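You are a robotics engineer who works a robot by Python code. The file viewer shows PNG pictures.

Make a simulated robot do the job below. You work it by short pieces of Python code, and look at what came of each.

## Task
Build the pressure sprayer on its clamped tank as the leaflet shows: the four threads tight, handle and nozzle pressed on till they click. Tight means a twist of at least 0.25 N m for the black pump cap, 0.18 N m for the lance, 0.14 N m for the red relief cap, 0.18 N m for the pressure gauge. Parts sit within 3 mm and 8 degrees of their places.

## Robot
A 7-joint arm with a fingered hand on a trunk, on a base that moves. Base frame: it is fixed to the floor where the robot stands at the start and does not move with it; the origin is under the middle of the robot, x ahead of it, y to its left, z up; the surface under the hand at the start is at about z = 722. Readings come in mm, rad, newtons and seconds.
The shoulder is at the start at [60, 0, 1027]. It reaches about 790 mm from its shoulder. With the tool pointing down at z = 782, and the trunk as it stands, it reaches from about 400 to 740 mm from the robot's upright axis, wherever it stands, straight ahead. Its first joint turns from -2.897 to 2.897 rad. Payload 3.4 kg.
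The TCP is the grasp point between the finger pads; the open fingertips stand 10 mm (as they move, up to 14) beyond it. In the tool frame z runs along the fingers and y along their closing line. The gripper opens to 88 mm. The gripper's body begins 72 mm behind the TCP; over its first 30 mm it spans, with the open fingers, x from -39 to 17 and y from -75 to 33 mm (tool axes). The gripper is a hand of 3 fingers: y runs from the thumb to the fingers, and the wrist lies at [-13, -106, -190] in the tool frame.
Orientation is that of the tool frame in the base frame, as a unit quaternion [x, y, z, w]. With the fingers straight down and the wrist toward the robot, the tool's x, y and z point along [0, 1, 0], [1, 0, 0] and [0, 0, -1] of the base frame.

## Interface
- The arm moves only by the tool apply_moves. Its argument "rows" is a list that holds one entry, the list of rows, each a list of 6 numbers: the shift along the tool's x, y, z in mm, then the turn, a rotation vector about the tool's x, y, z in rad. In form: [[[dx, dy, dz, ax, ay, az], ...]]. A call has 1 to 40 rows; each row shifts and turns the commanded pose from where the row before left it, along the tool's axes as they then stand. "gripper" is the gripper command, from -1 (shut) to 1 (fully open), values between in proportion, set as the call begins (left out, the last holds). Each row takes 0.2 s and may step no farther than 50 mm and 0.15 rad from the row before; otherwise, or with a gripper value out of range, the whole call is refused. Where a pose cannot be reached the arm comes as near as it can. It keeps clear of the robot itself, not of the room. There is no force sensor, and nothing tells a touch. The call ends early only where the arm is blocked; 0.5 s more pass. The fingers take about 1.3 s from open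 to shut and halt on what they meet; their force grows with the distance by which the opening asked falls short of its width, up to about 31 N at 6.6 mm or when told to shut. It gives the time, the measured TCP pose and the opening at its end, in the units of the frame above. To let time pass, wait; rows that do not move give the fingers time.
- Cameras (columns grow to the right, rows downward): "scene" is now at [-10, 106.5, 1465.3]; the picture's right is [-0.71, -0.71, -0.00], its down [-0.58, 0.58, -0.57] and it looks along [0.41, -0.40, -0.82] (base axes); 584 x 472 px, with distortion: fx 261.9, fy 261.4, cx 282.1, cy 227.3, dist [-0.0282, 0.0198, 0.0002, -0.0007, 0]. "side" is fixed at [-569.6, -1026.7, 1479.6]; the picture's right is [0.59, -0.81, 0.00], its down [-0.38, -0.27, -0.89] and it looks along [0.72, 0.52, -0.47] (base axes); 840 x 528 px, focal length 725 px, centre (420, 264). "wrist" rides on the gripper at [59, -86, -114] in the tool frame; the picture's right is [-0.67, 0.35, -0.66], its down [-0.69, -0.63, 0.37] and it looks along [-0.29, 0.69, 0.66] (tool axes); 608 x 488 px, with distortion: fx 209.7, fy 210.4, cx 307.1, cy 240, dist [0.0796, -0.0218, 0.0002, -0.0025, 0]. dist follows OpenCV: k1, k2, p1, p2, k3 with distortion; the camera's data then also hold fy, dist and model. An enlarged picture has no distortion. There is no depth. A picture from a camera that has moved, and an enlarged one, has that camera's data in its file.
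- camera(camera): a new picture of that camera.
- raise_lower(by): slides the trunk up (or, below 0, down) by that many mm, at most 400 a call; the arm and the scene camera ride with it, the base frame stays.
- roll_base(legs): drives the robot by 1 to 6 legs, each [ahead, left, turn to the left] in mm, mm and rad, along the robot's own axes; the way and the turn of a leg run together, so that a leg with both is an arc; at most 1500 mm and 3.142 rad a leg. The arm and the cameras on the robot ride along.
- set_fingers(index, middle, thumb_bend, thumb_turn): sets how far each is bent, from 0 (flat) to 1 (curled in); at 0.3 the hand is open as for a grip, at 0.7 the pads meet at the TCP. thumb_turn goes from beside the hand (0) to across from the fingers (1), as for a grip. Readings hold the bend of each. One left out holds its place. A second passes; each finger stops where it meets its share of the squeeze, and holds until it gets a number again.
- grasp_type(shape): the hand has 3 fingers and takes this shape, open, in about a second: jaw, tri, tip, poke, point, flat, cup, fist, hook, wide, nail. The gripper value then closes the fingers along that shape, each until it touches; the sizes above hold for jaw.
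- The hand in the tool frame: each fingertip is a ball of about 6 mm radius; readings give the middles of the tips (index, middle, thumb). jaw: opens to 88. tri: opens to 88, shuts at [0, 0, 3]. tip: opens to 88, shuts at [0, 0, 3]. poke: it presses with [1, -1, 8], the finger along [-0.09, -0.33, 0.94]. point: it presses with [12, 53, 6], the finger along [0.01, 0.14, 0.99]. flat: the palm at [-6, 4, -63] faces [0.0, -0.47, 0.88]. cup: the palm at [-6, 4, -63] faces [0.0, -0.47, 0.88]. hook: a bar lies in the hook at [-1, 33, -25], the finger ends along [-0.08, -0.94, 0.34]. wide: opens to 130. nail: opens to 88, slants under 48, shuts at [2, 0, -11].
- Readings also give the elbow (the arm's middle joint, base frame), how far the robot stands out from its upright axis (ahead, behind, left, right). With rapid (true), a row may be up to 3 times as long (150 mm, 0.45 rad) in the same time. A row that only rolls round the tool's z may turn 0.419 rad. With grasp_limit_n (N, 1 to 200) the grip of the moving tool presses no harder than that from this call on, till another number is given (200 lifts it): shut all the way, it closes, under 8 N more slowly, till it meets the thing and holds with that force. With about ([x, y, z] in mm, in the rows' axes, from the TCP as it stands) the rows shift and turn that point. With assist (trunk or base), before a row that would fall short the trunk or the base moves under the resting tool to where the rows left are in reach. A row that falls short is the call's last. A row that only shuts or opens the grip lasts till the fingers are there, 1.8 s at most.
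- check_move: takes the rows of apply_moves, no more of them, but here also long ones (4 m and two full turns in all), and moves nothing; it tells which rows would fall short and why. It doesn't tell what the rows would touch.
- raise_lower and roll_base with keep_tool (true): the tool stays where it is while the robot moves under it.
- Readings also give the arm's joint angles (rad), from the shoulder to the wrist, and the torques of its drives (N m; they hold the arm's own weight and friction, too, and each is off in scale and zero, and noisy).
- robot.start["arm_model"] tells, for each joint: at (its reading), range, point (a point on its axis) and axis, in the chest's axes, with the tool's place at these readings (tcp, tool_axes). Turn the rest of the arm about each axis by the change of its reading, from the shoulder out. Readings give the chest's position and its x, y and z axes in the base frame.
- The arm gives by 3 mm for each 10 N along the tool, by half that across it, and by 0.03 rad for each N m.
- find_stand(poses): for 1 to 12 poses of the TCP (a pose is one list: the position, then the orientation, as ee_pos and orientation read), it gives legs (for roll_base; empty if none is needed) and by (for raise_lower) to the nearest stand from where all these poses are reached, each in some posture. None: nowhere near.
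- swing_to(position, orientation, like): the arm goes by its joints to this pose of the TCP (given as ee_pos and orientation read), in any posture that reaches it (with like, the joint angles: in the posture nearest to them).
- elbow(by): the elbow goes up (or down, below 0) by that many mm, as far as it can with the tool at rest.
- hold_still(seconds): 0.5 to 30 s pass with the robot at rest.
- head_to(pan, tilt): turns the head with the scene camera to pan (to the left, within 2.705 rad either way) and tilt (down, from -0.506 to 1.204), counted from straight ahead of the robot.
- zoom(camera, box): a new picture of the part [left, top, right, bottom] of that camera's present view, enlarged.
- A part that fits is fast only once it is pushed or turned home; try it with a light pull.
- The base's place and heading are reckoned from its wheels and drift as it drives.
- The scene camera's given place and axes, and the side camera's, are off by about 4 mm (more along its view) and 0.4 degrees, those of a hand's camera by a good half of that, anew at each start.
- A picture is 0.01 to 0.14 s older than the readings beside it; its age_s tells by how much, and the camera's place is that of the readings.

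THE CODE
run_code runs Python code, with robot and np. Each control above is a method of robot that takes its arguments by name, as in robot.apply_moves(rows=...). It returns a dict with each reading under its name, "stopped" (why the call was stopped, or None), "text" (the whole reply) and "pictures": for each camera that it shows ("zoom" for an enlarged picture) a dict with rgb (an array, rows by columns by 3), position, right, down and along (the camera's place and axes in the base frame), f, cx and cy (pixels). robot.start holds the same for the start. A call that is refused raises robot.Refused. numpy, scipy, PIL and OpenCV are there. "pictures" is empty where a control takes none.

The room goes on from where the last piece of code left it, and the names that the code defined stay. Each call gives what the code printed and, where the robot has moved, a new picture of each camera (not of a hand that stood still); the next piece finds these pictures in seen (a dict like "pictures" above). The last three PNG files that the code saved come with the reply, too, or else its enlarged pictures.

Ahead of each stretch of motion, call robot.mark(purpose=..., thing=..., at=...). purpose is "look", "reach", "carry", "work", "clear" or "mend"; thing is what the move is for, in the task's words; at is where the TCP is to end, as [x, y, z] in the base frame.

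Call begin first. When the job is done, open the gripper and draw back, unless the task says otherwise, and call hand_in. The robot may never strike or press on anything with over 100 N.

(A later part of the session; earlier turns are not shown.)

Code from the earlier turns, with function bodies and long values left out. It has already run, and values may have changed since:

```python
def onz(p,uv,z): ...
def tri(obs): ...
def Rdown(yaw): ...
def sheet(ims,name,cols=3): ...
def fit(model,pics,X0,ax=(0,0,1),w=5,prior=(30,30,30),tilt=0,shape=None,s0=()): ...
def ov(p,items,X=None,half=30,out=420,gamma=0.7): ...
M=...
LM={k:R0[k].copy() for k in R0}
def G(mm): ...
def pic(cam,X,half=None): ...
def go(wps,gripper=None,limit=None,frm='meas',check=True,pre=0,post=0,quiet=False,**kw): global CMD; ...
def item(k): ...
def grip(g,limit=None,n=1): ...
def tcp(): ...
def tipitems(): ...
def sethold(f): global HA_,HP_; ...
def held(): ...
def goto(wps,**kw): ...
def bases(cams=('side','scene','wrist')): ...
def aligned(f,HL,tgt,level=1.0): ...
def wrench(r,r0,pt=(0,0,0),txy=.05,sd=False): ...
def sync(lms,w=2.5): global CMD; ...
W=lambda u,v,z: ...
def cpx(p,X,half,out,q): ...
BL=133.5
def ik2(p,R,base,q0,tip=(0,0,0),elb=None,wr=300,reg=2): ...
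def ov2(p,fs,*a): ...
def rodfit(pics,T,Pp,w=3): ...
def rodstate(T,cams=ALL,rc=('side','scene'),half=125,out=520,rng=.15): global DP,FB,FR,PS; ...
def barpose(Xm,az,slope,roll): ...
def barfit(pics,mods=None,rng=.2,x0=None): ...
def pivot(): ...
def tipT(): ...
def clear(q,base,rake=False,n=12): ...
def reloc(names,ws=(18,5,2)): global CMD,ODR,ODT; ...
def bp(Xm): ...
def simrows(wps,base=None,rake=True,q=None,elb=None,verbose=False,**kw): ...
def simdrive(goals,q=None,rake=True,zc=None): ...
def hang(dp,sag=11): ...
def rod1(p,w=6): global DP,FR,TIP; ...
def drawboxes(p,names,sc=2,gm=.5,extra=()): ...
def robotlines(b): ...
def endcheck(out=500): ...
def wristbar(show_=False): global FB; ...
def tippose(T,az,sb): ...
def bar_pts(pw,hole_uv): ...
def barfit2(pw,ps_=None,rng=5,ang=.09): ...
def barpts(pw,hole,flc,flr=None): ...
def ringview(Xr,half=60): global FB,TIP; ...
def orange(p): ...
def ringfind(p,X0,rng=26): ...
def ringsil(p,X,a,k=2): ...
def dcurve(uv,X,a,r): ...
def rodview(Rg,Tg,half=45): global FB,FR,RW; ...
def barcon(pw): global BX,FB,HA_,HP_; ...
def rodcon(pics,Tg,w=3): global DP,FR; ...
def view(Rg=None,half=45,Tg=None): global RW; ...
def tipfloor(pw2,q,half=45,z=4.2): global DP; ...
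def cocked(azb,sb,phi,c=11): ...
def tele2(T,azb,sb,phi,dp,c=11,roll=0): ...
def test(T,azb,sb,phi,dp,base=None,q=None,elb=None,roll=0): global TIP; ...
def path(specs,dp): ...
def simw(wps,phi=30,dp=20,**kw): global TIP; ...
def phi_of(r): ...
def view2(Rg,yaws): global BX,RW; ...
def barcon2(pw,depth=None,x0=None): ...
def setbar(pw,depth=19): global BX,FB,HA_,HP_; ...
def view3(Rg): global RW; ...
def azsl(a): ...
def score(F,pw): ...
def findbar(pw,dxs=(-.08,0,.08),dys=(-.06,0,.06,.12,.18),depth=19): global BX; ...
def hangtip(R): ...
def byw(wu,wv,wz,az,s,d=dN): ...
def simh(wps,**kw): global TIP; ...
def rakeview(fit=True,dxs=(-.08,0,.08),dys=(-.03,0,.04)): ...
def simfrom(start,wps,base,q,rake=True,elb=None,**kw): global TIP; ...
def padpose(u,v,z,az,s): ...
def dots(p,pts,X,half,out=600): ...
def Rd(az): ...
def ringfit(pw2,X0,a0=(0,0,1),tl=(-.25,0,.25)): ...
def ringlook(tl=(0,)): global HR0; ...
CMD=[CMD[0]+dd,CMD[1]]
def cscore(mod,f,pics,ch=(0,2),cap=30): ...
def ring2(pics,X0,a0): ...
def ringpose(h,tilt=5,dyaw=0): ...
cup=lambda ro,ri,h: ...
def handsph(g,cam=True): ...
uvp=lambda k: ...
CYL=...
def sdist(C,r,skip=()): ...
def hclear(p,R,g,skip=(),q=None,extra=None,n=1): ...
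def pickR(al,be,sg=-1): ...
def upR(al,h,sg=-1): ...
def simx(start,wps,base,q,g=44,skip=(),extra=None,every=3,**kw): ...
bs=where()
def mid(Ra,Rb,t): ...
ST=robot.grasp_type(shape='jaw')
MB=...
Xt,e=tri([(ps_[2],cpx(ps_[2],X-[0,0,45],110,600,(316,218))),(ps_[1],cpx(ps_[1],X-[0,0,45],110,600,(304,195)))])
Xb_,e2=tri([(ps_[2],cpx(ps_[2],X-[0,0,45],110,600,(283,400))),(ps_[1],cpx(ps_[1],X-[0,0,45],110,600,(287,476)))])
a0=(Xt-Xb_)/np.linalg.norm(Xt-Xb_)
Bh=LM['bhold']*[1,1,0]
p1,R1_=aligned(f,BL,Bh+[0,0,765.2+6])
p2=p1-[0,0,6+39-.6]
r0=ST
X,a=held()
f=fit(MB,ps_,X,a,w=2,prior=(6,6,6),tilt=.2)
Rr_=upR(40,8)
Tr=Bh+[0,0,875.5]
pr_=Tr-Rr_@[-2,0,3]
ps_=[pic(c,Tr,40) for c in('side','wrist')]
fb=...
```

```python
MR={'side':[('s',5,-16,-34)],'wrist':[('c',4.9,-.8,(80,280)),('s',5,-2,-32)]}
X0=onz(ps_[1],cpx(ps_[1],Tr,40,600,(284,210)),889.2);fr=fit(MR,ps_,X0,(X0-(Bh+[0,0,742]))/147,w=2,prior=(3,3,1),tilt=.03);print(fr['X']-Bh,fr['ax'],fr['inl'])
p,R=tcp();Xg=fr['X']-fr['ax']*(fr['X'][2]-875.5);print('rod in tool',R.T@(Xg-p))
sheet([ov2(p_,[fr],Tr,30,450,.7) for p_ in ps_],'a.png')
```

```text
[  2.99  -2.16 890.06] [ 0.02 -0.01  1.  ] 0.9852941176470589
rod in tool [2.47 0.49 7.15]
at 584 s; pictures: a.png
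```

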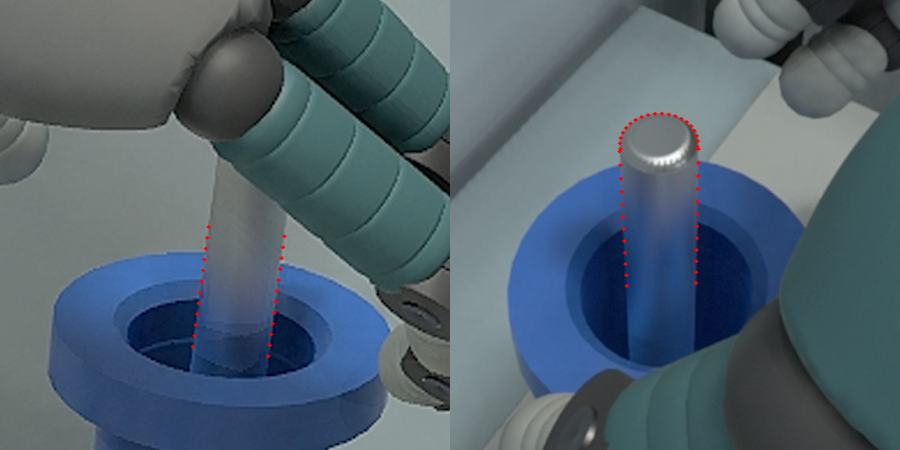

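```python
pg=Xg-Rr_@[-1.2,0,3];goto([(pg,Rr_)],gripper=G(22),v=6)
grip(-1,limit=7)
Rc_=upR(40,0);hrod=fr['X'][2]-875.5;Cc=LM['rhold']*[1,1,0]
pcup=Cc+[0,0,726.2+149.5-hrod]-Rc_@[-1.2,0,3]
top=pg+[0,0,136]-[1.5,-1,0]
wps=[(top,Rr_),(pcup+W(50,45,135),mid(Rr_,Rc_,.5)),(pcup+[0,0,60],Rc_),(pcup+[0,0,21],Rc_)]
o=simx(CMD,wps,bs,np.array(ST['joint angles']),g=10,skip=('bhold',),v=35,w=.1,blend=[8,40,15,5])
assert max(x[1] for x in o)<1
robot.mark(purpose='mend',thing='piston rod',at=[float(x) for x in pcup])
goto(wps,v=35,w=.1,blend=[8,40,15,5],acc=.3,vend=.3)
HP_=np.array([-1.2,0,3])+Rr_.T@fr['ax']*hrod;HA_=Rr_.T@fr['ax']
bases();X,a=held();ps_=[pic(c,X-[0,0,80],100) for c in('scene','side','wrist')]
sheet([ov(p_,[dict(X=X,ax=a,model=M['rodfull']),item('rhold')],X-[0,0,80],95,600,.7) for p_ in ps_],'a.png')
```

```text
t 585.2 pos [ 559.46 -556.55  879.1 ] yaw -96.9 z-axis [0.636, -0.078, -0.768] gap 23.3 stopped None 
  tips [[4.8, 13.9, 3.8], [-9.4, 15.8, 2.9], [1.6, -17.3, 2.3]] q [-0.452, 0.738, -0.634, 1.346, -0.408, 0.499, 2.039] 
  tq [0.5, -11.88, -2.71, -4.87, -0.2, -0.31, 0.04] chest z 927.3
  rows 3 meas-goal [ 0.54 -0.52 -0.69] [-0.03  0.19 -0.02] meas-cmd [ 0.54 -0.52 -0.69] [-0.03  0.19 -0.02]
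t 586.8 pos [ 559.46 -556.75  878.9 ] yaw -96.9 z-axis [0.636, -0.078, -0.768] gap 5.0 stopped None 
  tips [[4.9, 5.6, 2.8], [-8.7, 7.9, 4.0], [0.7, -8.6, 1.6]] q [-0.452, 0.74, -0.634, 1.346, -0.408, 0.499, 2.039] 
  tq [-0.07, -12.67, -2.85, -4.92, -0.23, -0.39, 0.06] chest z 927.3
rows 13 min clear (32, 'thumb', 'leaflet') max err 0.0 q end [-0.58  0.41 -0.91  1.89 -0.73  0.3   2.25] limit margin [2.28 1.34 1.66 0.67 2.13 1.19 0.75] min|q6| 0.30
   [(32, 'thumb', 'leaflet'), (52, 'tip', 'leaflet'), (118, 'tip', 'leaflet'), (107, 'tip', 'lance'), (77, 'thumb', 'lance'), (77, 'thumb', 'lance')]
t 589.9 pos [ 416.06 -628.57  885.1 ] yaw -104.8 z-axis [0.621, -0.167, -0.766] gap 4.9 stopped None 
  tips [[5.7, 5.1, 3.0], [-9.3, 8.0, 3.4], [0.7, -8.6, 1.6]] q [-0.531, 0.417, -0.848, 1.862, -0.75, 0.318, 2.267] 
  tq [-0.2, -7.77, -2.37, -4.65, -0.12, -0.24, 0.09] chest z 927.9
  rows 13 meas-goal [ 0.09 -0.27 -0.51] [-0.22  0.05  0.07] meas-cmd [ 0.09 -0.27 -0.5 ] [-0.22  0.05  0.07]
at 590 s; pictures: scene, wrist, side, a.png
```

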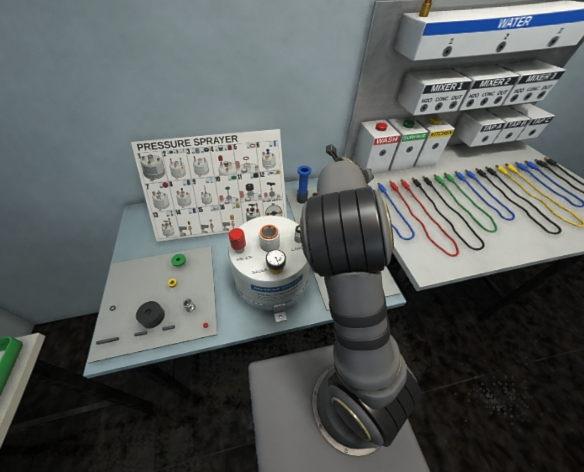

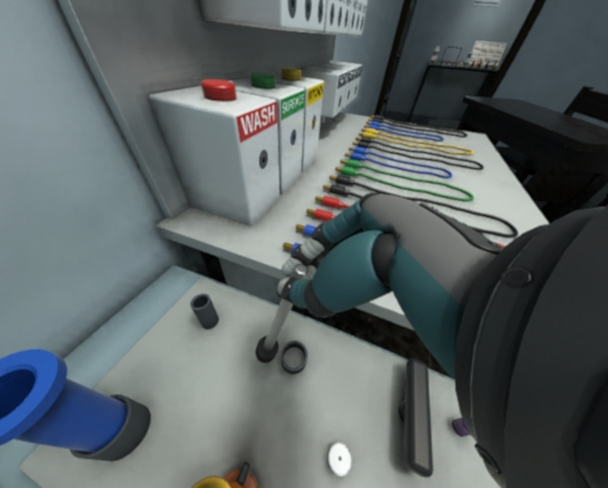

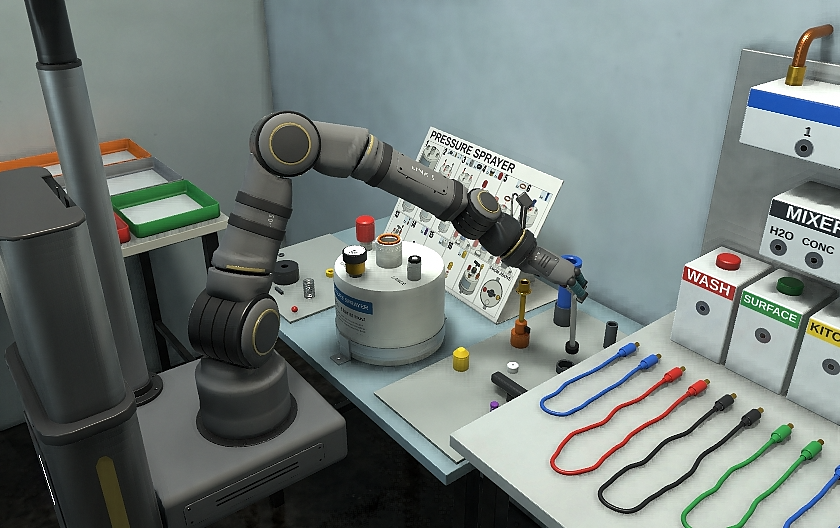

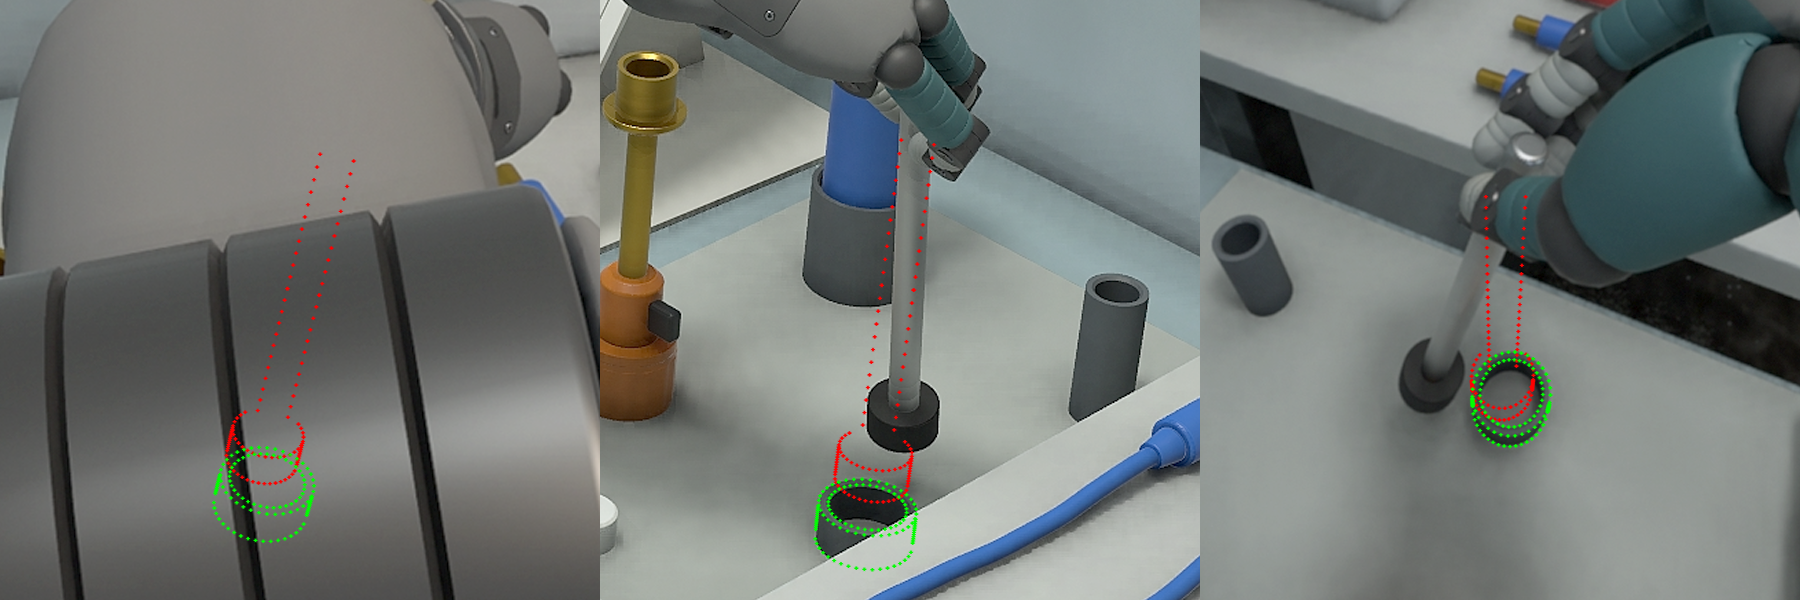

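```python
c0=X-[0,0,80]
Xp,e=tri([(ps_[1],cpx(ps_[1],c0,95,600,(304,402))),(ps_[2],cpx(ps_[2],c0,95,600,(237,368)))]);Xt=onz(ps_[2],cpx(ps_[2],c0,95,600,(328,150)),X[2]);a0=(Xt-Xp)/np.linalg.norm(Xt-Xp);print(Xp-Cc,e,a0,np.linalg.norm(Xt-Xp))
MRF={'side':[('s',5,-40,-85),('s',5,-85,-128)]+M['rodfull'][2:],'wrist':[('c',4.9,-.8,(80,280)),('s',5,-50,-90),('s',5,-90,-120)]+M['rodfull'][2:]}
f=fit(MRF,ps_[1:],Xp+a0*136.8,a0,w=3,prior=(6,6,6),tilt=.2);f=fit(MRF,ps_[1:],f['X'],f['ax'],w=1,prior=(6,6,6),tilt=.2);sethold(f);print(f['ax'],'bottom',f['X']-149.5*f['ax']-Cc)
sheet([ov2(p_,[f],c0,85,600,.7) for p_ in ps_[1:]],'a.png')
```

```text
[ 28.14   3.1  764.07] [np.float64(0.2717989125616189), np.float64(0.2717989125617736)] [-0.2  -0.01  0.98] 135.34331623894695
in hand [  4.58   1.44 -12.43] [0.477, 0.086, -0.875] inl 0.95
[-0.21 -0.03  0.98] bottom [ 31.74   3.87 751.53]
at 590 s; pictures: a.png
```

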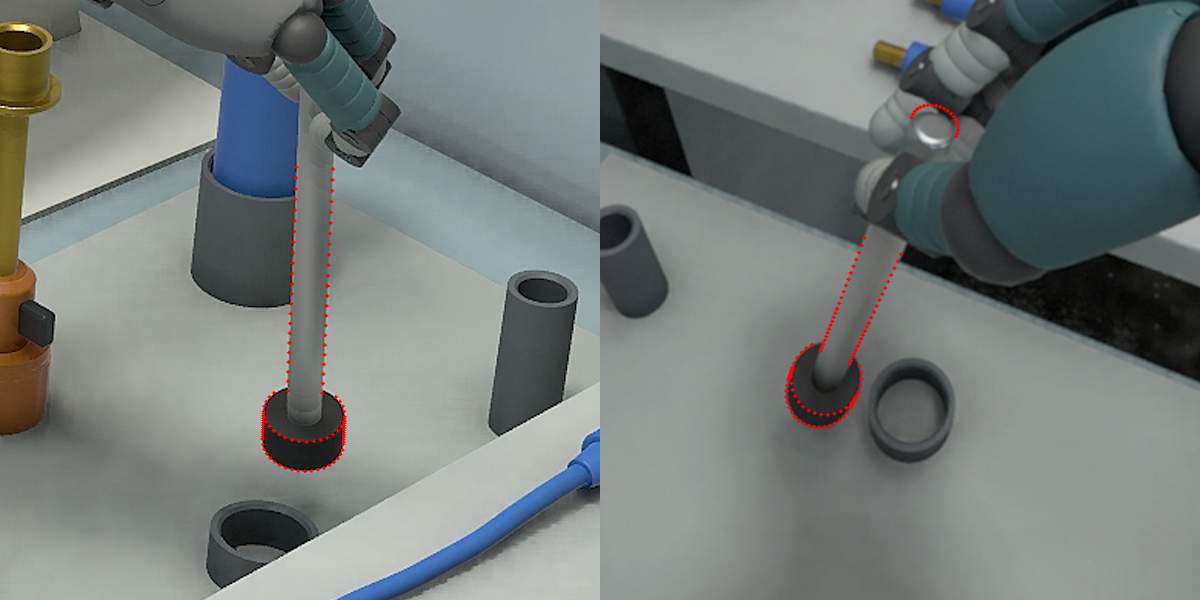

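```python
b=f['X']-149.5*f['ax'];d=Cc+[0,0,745.3]-b
go([(CMD[0]+d,CMD[1])],frm='cmd',v=10,acc=.3)
def rodlook(tgt,MRF=MRF,cams=('side','wrist')):
    bases();X,a=held();c0=X-[0,0,100];ps_=[pic(c,c0,80) for c in cams]
    f=fit(MRF,ps_,X,a,w=4,prior=(4,4,4),tilt=.2);f=fit(MRF,ps_,f['X'],f['ax'],w=1,prior=(4,4,4),tilt=.2);sethold(f);b=f['X']-149.5*f['ax'];print(f['ax'],'bottom',b-tgt)
    sheet([ov2(p_,[f,item('rhold')],b+[0,0,10],40,600,.7) for p_ in ps_],'a.png');return f
f=rodlook(Cc)
```

```text
t 591.5 pos [ 384.33 -633.79  878.  ] yaw -104.8 z-axis [0.621, -0.167, -0.766] gap 5.0 stopped None 
  tips [[5.7, 5.1, 3.0], [-9.3, 8.0, 3.4], [0.7, -8.6, 1.6]] q [-0.635, 0.374, -0.993, 1.988, -0.846, 0.241, 2.339] 
  tq [-0.28, -7.08, -2.48, -4.44, -0.19, -0.24, 0.11] chest z 927.9
  rows 6 meas-goal [ 0.1  -1.62 -1.38] [-0.22  0.05  0.07] meas-cmd [ 0.1  -1.62 -1.38] [-0.22  0.05  0.07]
in hand [  4.92  -0.3  -12.93] [0.486, 0.077, -0.87] inl 0.74
[-0.2  -0.02  0.98] bottom [ -1.4   -0.45 744.62]
at 591 s; pictures: scene, wrist, side, a.png
```

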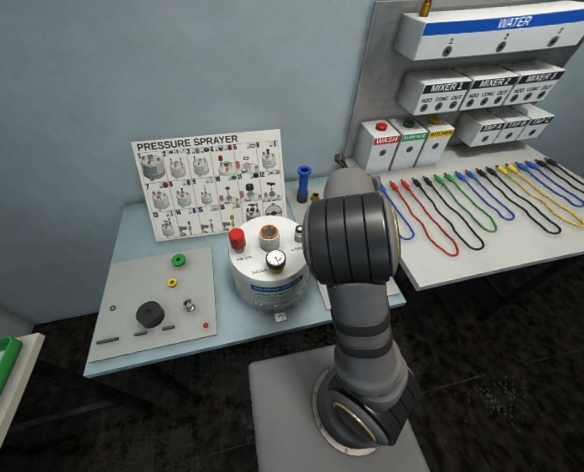

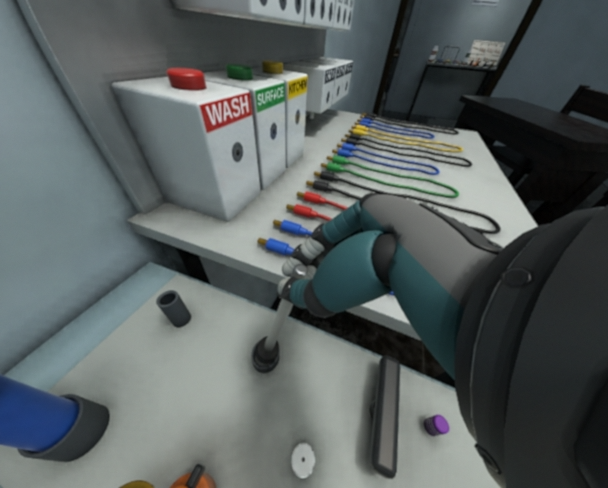

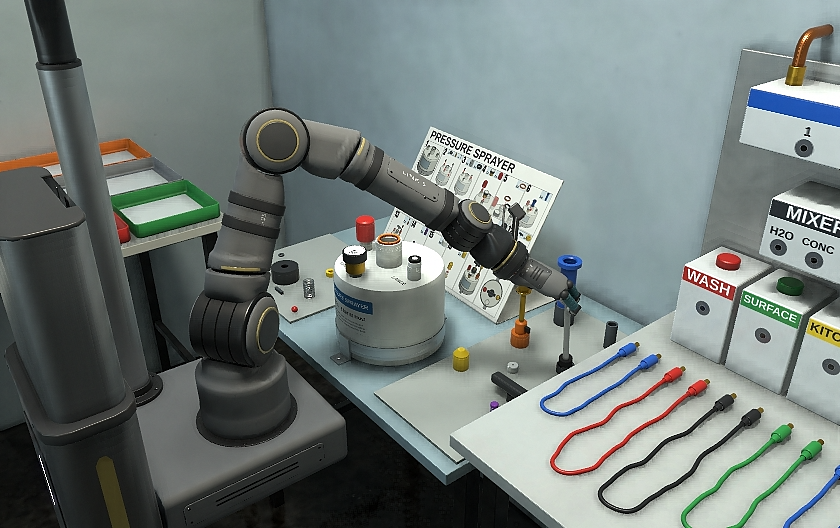

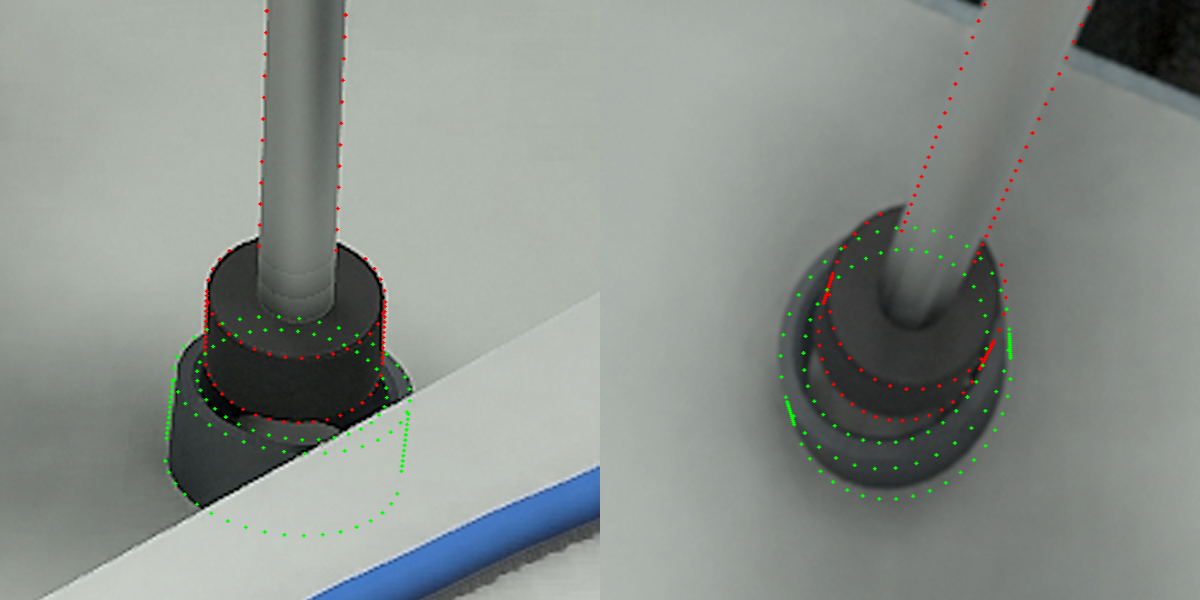

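```python
b=f['X']-149.5*f['ax'];p1=CMD[0]+[1.7,.2,-3];p2=CMD[0]+[2.4,.2,-10.5]
p3,R3=aligned(f,149.5,Cc+[.2,-.2,729],.75);p4,R4=aligned(f,149.5,Cc+[0,-.2,726.0],1.)
go([(p1,CMD[1]),(p2,CMD[1]),(p3,R3),(p4,R4)],frm='cmd',v=6,w=.05,blend=2,acc=.5)
f=rodlook(Cc,{'side':MRF['side'][:2],'wrist':MRF['wrist'][:3]+[MRF['wrist'][4]]})
```

```text
t 593.6 pos [ 411.56 -629.14  862.9 ] yaw -104.6 z-axis [0.457, -0.181, -0.871] gap 4.3 stopped None 
  tips [[5.4, 4.1, 2.9], [-9.3, 8.0, 3.4], [0.3, -8.5, 2.4]] q [-0.438, 0.478, -0.724, 1.768, -0.677, 0.489, 2.079] 
  tq [-0.12, -8.0, -2.02, -3.5, -0.16, -0.13, 0.07] chest z 927.9
  rows 8 meas-goal [-1.05 -0.37 -0.35] [ 0.32 -0.02 -0.13] meas-cmd [-1.05 -0.37 -0.35] [ 0.32 -0.02 -0.13]
in hand [  3.67   1.   -11.64] [0.468, 0.078, -0.88] inl 0.85
[-0.02 -0.    1.  ] bottom [  1.25   0.34 725.44]
at 594 s; pictures: scene, wrist, side, a.png
```

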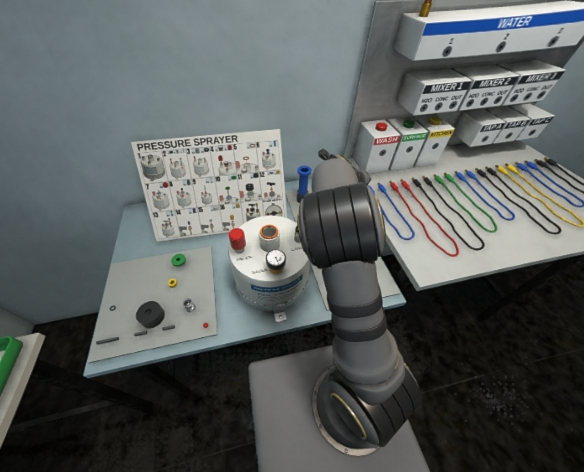

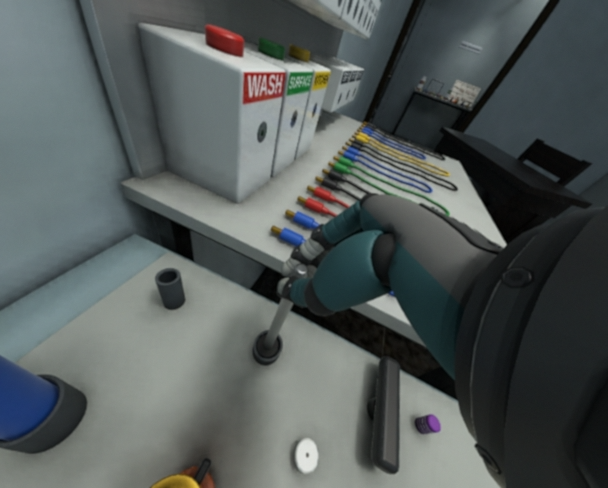

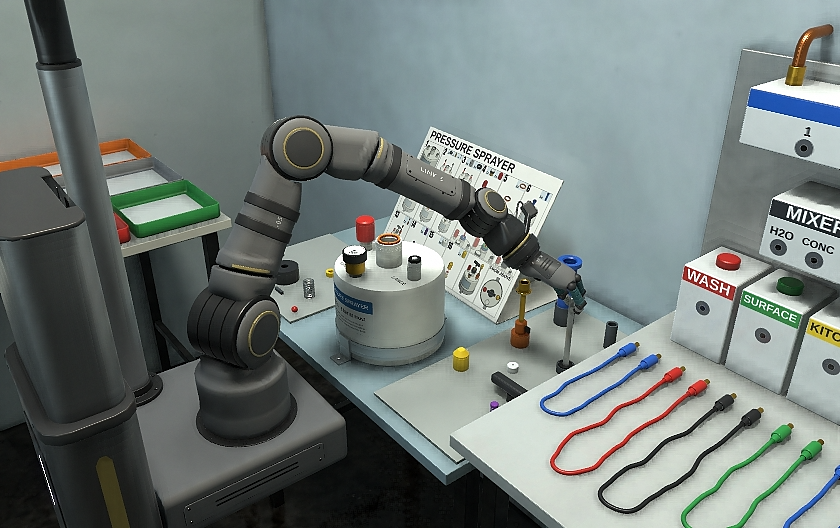

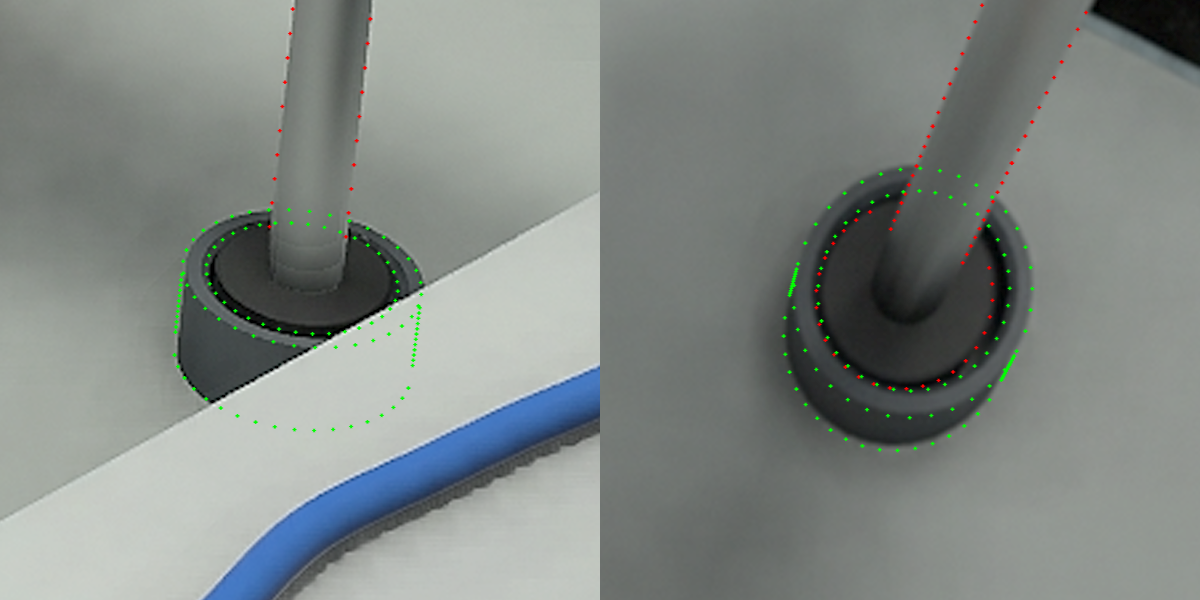

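```python
LM['barrel']=fb['X'].copy();Bt=LM['barrel']
for yw in(-10,-25,-40,-55):
    R=Rdown(yw);pg=Bt-[0,0,4.3]-R@[-1.5,0,3];q_,e,_=ik2(pg+[0,0,50],R,bs,np.array([0,.6,0,1,0,.6,.3]),reg=.3,elb=1400);print(yw,hclear(pg,R,62,('bhold',),n=2),q_.round(2),round(e,1))
```

```text
-10 [(47, 'fing', 'leaflet'), (62, 'tip', 'lance')] [ 0.17  0.86  0.    0.74  0.21  0.93 -0.36] 0.5
-25 [(52, 'palm', 'leaflet'), (63, 'tip', 'lance')] [ 0.12  0.81  0.    0.82 -0.02  0.87  0.03] 0.4
-40 [(42, 'thumb', 'leaflet'), (68, 'tip', 'lance')] [ 0.06  0.83 -0.    0.79 -0.25  0.92  0.43] 0.5
-55 [(22, 'cam', 'leaflet'), (75, 'tip', 'lance')] [ 0.01  0.91 -0.    0.65 -0.42  1.08  0.75] 0.7
at 594 s; pictures: none, as the robot has not moved
```

```python
Rg=Rdown(-35);pg=Bt-[0,0,4.3]-Rg@[-1.5,0,3]
wps=[(CMD[0]+W(-8,0,42),CMD[1]),(pg+W(-45,-45,62),mid(CMD[1],Rg,.65)),(pg+[0,0,22],Rg)]
CYL['rod']=(559,-502,5,876);CYL['barrel']=(681,-393,23,860)
o=simx(CMD,wps,bs,np.array(ST['joint angles']),g=62,v=35,w=.13,blend=25)
assert max(x[1] for x in o)<1
robot.mark(purpose='clear',thing='piston rod',at=[float(x) for x in wps[0][0]])
grip(G(26),limit=200)
robot.mark(purpose='reach',thing='blue barrel',at=[float(x) for x in pg])
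goto(wps,gripper=G(60),v=35,w=.13,blend=25)
LM['rod']=Cc+[0,0,875.8]
sync(['barrel','lance_top','rod','disc'],w=3)
ps_=[pic(c,Bt,45) for c in('side','wrist')];sheet([ov(p_,[item('barrel')]+tipitems(),Bt,45,500,.7) for p_ in ps_],'a.png')
```

```text
rows 13 min clear (16, 'tip', 'barrel') max err 0.0 q end [ 0.1   0.82  0.04  0.9  -0.23  0.81  0.34] limit margin [2.41 1.24 1.83 0.79 2.17 1.2  0.93] min|q6| 0.51
   [(26, 'tip', 'rod'), (34, 'tip', 'rod'), (57, 'tip', 'lance'), (41, 'tip', 'barrel'), (16, 'tip', 'barrel'), (16, 'tip', 'barrel')]
t 595.0 pos [ 413.06 -629.65  863.5 ] yaw -104.7 z-axis [0.456, -0.177, -0.872] gap 25.5 stopped None 
  tips [[5.5, 18.2, 2.8], [-9.0, 18.3, 2.7], [0.4, -19.3, 1.9]] q [-0.438, 0.48, -0.726, 1.77, -0.677, 0.485, 2.08] 
  tq [0.11, -9.34, -2.26, -4.53, -0.24, -0.13, 0.06] chest z 927.9
t 598.2 pos [ 558.77 -554.25  879.9 ] yaw -35.0 z-axis [0.001, 0.007, -1.0] gap 58.1 stopped None 
  tips [[4.2, 34.3, 2.8], [-9.2, 36.6, 3.4], [0.3, -36.9, 2.5]] q [0.096, 0.829, 0.033, 0.876, -0.22, 0.817, 0.333] 
  tq [0.44, -14.06, 0.36, -5.4, 0.0, -0.42, 0.03] chest z 927.9
  rows 13 meas-goal [-1.18 -0.06 -1.19] [ 0.41 -0.05 -0.03] meas-cmd [-1.17 -0.06 -1.19] [ 0.41 -0.05 -0.03]
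locate wrist [ 1.27 -2.69  0.15] [-0.07 -0.07  0.  ] {'barrel': 0.08}
sync [ 1.38 -0.7   0.67] [ 0.34 -0.11 -0.01] vs reading [ 2.56 -0.64  1.86]
at 598 s; pictures: scene, wrist, side, a.png
```

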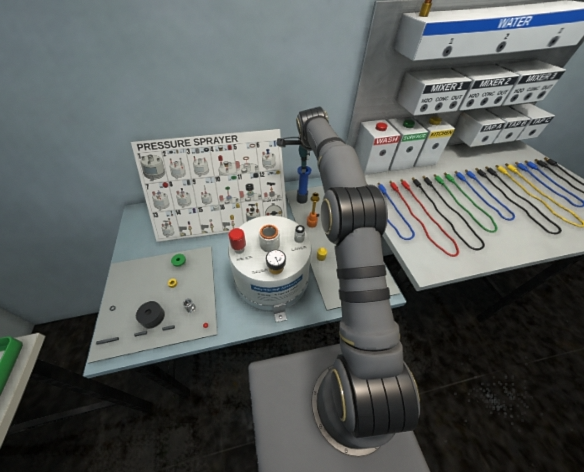

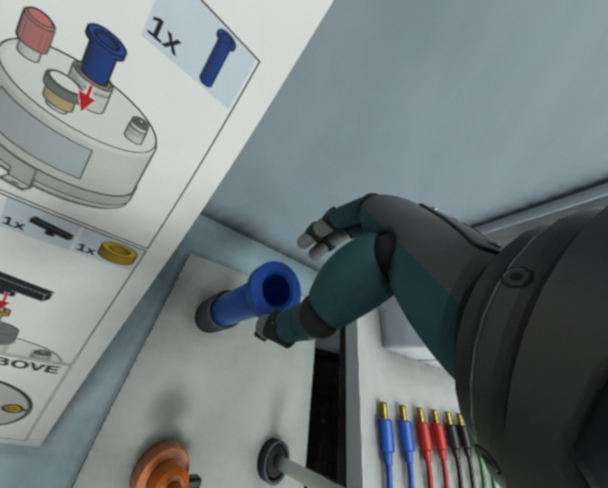

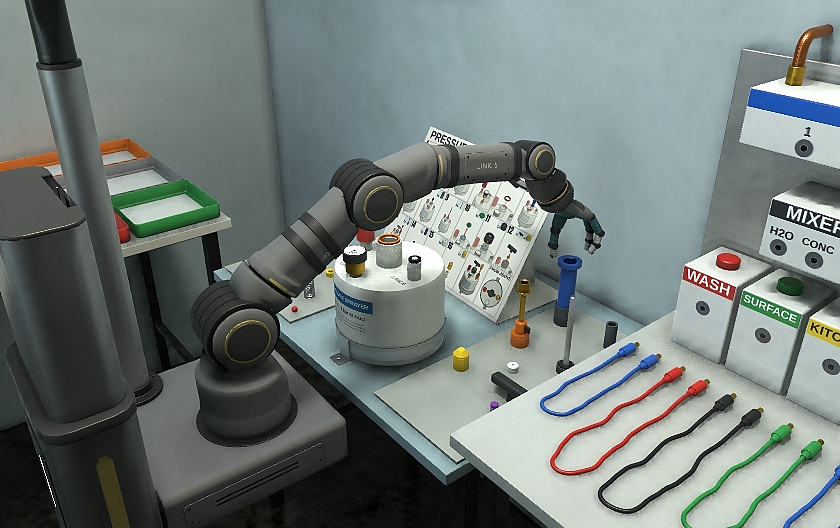

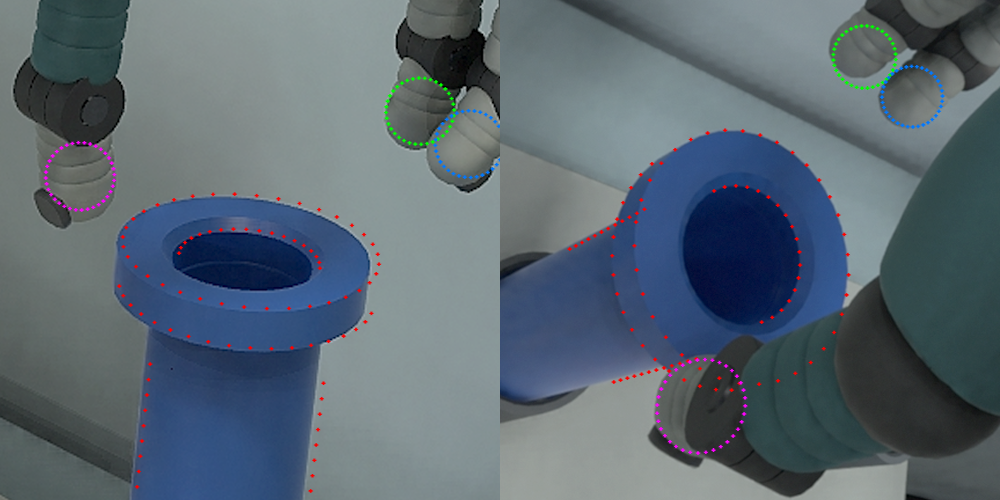

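```python
bases();p,R=tcp();CMD=[p.copy(),CMD[1]]
ps_=[pic(c,Bt,45) for c in('side','scene','wrist')]
MB2={'side':M['barrel'],'scene':M['barrel'],'wrist':[('c',22.7,0,(60,300)),('c',12.5,-2,'f'),('c',22.7,-8,(-85,0))]}
fb=fit(MB2,ps_,Bt,w=3,prior=(4,4,1),tilt=.015);print(fb['X']-Bt,fb['ax'],fb['inl']);Bt=fb['X']
sheet([ov2(p_,[fb]+tipitems(),Bt,45,450,.7) for p_ in ps_],'b.png')
pg=Bt-[0,0,4.4]-Rg@[-1.5,0,3]
goto([(pg,Rg)],v=9)
grip(G(35.5))
bases();p,R=tcp();ps_=[pic(c,Bt,45) for c in('side','scene','wrist')];f=fit(MB2,ps_,Bt,w=2,prior=(4,4,1),tilt=.015);sethold(f)
sheet([ov2(p_,[f]+tipitems(),Bt,45,450,.7) for p_ in ps_],'a.png')
```

```text
[-1.32  0.73 -0.23] [ 0.01 -0.    1.  ] 0.8553719008264463
t 599.6 pos [ 558.96 -556.15  859.2 ] yaw -35.0 z-axis [0.001, 0.007, -1.0] gap 58.1 stopped None 
  tips [[4.2, 34.3, 2.8], [-9.2, 36.6, 3.4], [0.3, -36.9, 2.5]] q [0.094, 0.829, 0.024, 0.946, -0.225, 0.747, 0.349] 
  tq [-0.18, -13.96, -0.03, -5.42, -0.07, -0.54, 0.1] chest z 927.9
  rows 5 meas-goal [ 1.38 -2.31  0.8 ] [ 0.41 -0.05 -0.03] meas-cmd [ 1.38 -2.31  0.8 ] [ 0.41 -0.05 -0.03]
t 601.3 pos [ 558.86 -556.15  859.1 ] yaw -35.0 z-axis [0.001, 0.007, -1.0] gap 37.6 stopped None 
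  tips [[4.6, 24.7, 2.4], [-10.4, 26.9, 3.0], [0.1, -23.7, 1.8]] q [0.094, 0.831, 0.024, 0.944, -0.225, 0.749, 0.349] 
  tq [0.05, -14.23, -0.06, -5.02, -0.09, -0.54, 0.08] chest z 927.9
in hand [-1.43  1.4  -0.9 ] [0.002, 0.028, -1.0] inl 0.81
at 601 s; pictures: scene, wrist, side, b.png, a.png
```

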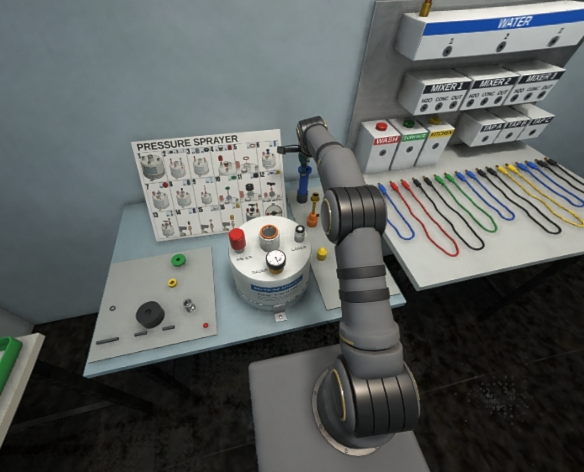

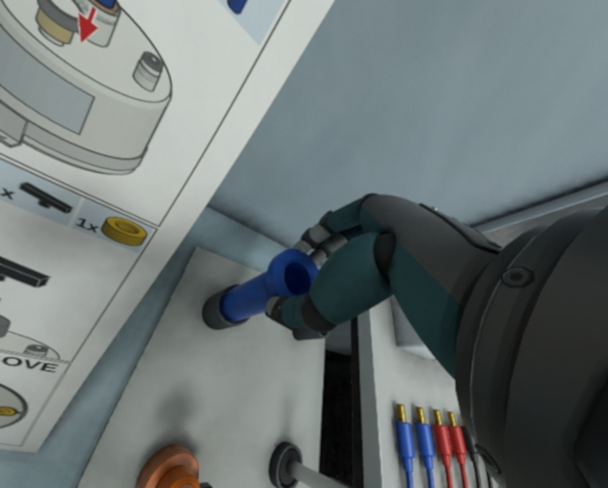

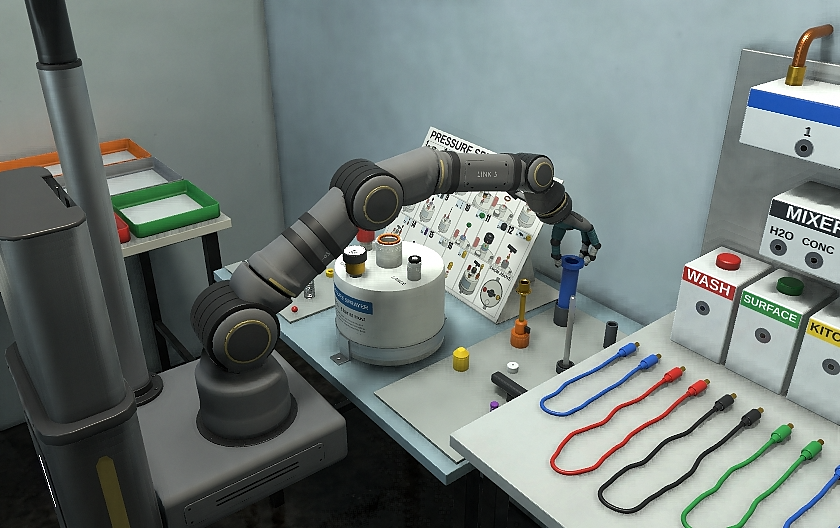

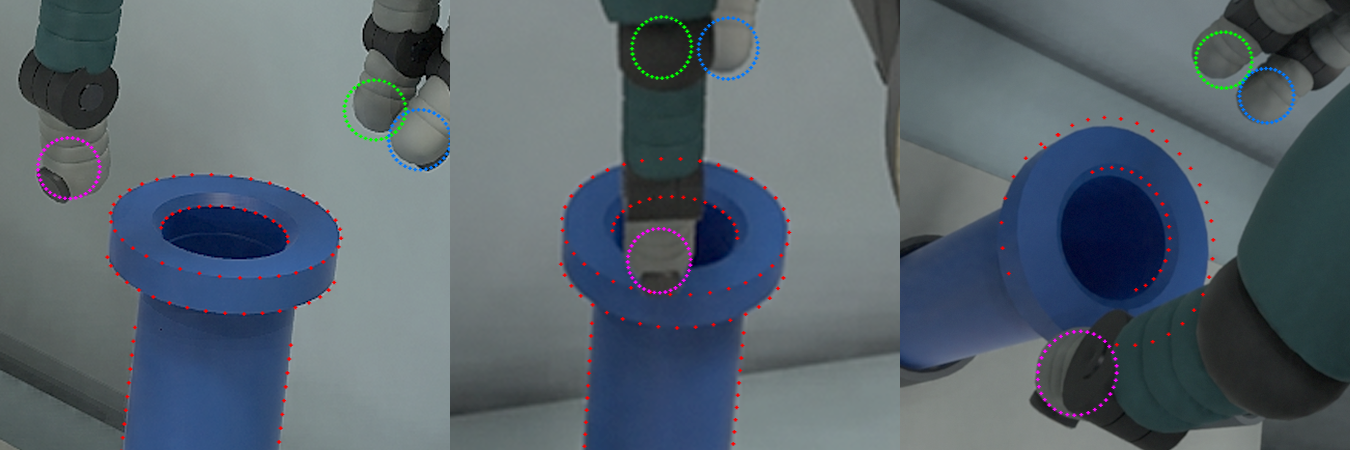

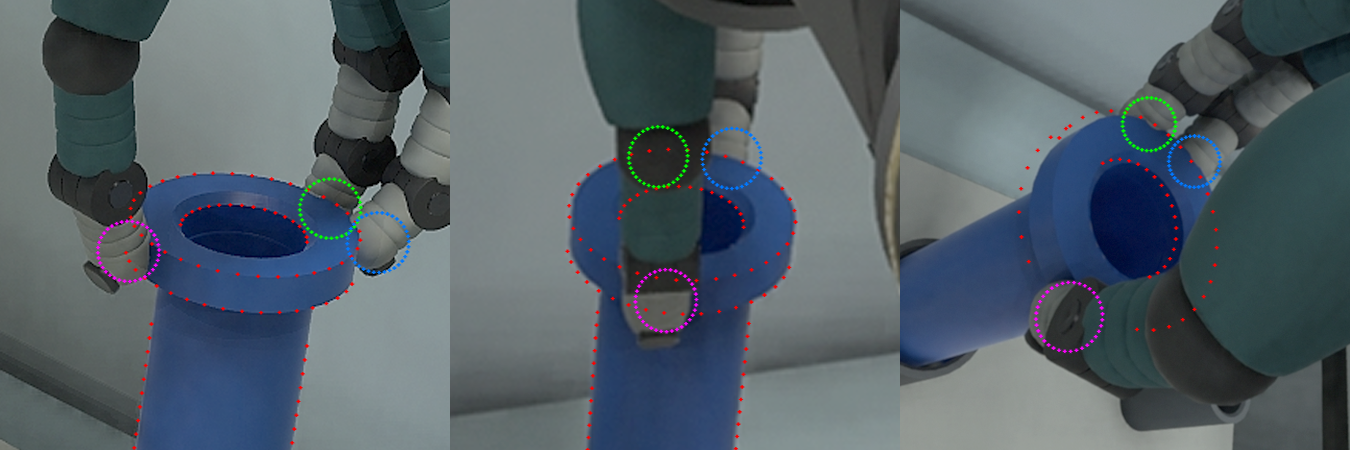

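```python
del CYL['barrel']
Rn=Rdown(-55);HA_=np.array([0,0,-1.]);HP_=np.array([-1.5,0,-1.])
PB=np.array([[-1.5,0,z,15.5] for z in(20,60,95,118)])
pn=LM['neck']+[0,0,3+12+BL]-Rn@HP_
wps=[(pg+[0,0,48],Rg),(pg+W(-55,0,135),Rg),(pg+W(-150,40,215),mid(Rg,Rn,.5)),(pn+[0,0,22],Rn),(pn,Rn)]
o=simx(CMD,wps,bs,np.array(ST['joint angles']),g=45,extra=PB,v=38,w=.12,blend=[10,40,60,12,5],every=2)
assert max(x[1] for x in o)<1
robot.mark(purpose='carry',thing='blue barrel',at=[float(x) for x in pn-[0,0,12+BL-8]])
go([(a+[-1,1.2,0],b) for a,b in wps],frm='cmd',v=38,w=.12,blend=[10,40,60,12,5],acc=.22,vend=.22)
sync(['red_in','gauge_in','lance_top'],w=3)
X,a=held();c0=X-[0,0,85];ps_=[pic(c,c0,80) for c in('side','wrist','scene')]
MB3={'side':[('c',22.7,-8,(-60,60)),('s',15.5,-20,-70),('s',15.5,-70,-124),('c',15.5,-121.3,'n')],'wrist':[('c',22.7,-8,(-85,0)),('c',12.5,-2,'f'),('s',15.5,-40,-80),('s',15.5,-80,-122),('c',15.5,-121.3,(-70,70))],'scene':[('s',15.5,-70,-122)]}
f=fit(MB3,ps_[:2],X,a,w=4,prior=(4,4,2),tilt=.1);f=fit(MB3,ps_[:2],f['X'],f['ax'],w=1,prior=(4,4,2),tilt=.1);sethold(f);print(f['ax'].round(3).tolist(),'bottom',f['X']-BL*f['ax']-LM['neck'])
sheet([ov2(p_,[f],c0,80,600,.7) for p_ in ps_],'a.png')
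```

```text
rows 15 min clear (-28, 'part', 'bhold') max err 0.0 q end [-0.2  -0.21  0.3   1.64 -0.53  1.44  1.17] limit margin [2.66 1.25 2.26 0.83 2.33 0.53 1.83] min|q6| 0.77
   [(-28, 'part', 'bhold'), (30, 'part', 'bhold'), (36, 'part', 'lance'), (50, 'part', 'lance'), (85, 'part', 'tank'), (58, 'part', 'lport'), (31, 'part', 'neck'), (11, 'part', 'neck'), (11, 'part', 'neck')]
t 605.9 pos [ 323.4  -311.75 1073.5 ] yaw -54.9 z-axis [0.001, 0.003, -1.0] gap 37.0 stopped None 
  tips [[4.6, 24.7, 2.4], [-9.4, 26.4, 3.5], [0.0, -25.1, 3.0]] q [-0.26, -0.197, 0.253, 1.632, -0.541, 1.445, 1.176] 
  tq [0.46, -4.16, -0.52, -4.96, -0.42, -0.33, 0.01] chest z 927.9
  rows 17 meas-goal [ 0.09 -0.4   1.09] [ 0.14 -0.08  0.07] meas-cmd [ 0.09 -0.41  1.09] [ 0.14 -0.08  0.07]
locate wrist [ 0.01 -0.35  0.55] [ 0.01 -0.02 -0.04] {'red_in': 0.06, 'gauge_in': 0.05, 'lance_top': 0.06}
sync [ 0.47 -0.88  0.87] [ 0.13 -0.09  0.03] vs reading [ 0.38 -0.48 -0.22]
in hand [-3.43 -0.25 -3.26] [-0.001, 0.002, -1.0] inl 0.70
[-0.001, -0.004, 1.0] bottom [-2.09 -0.01 18.12]
at 606 s; pictures: scene, wrist, side, a.png
```

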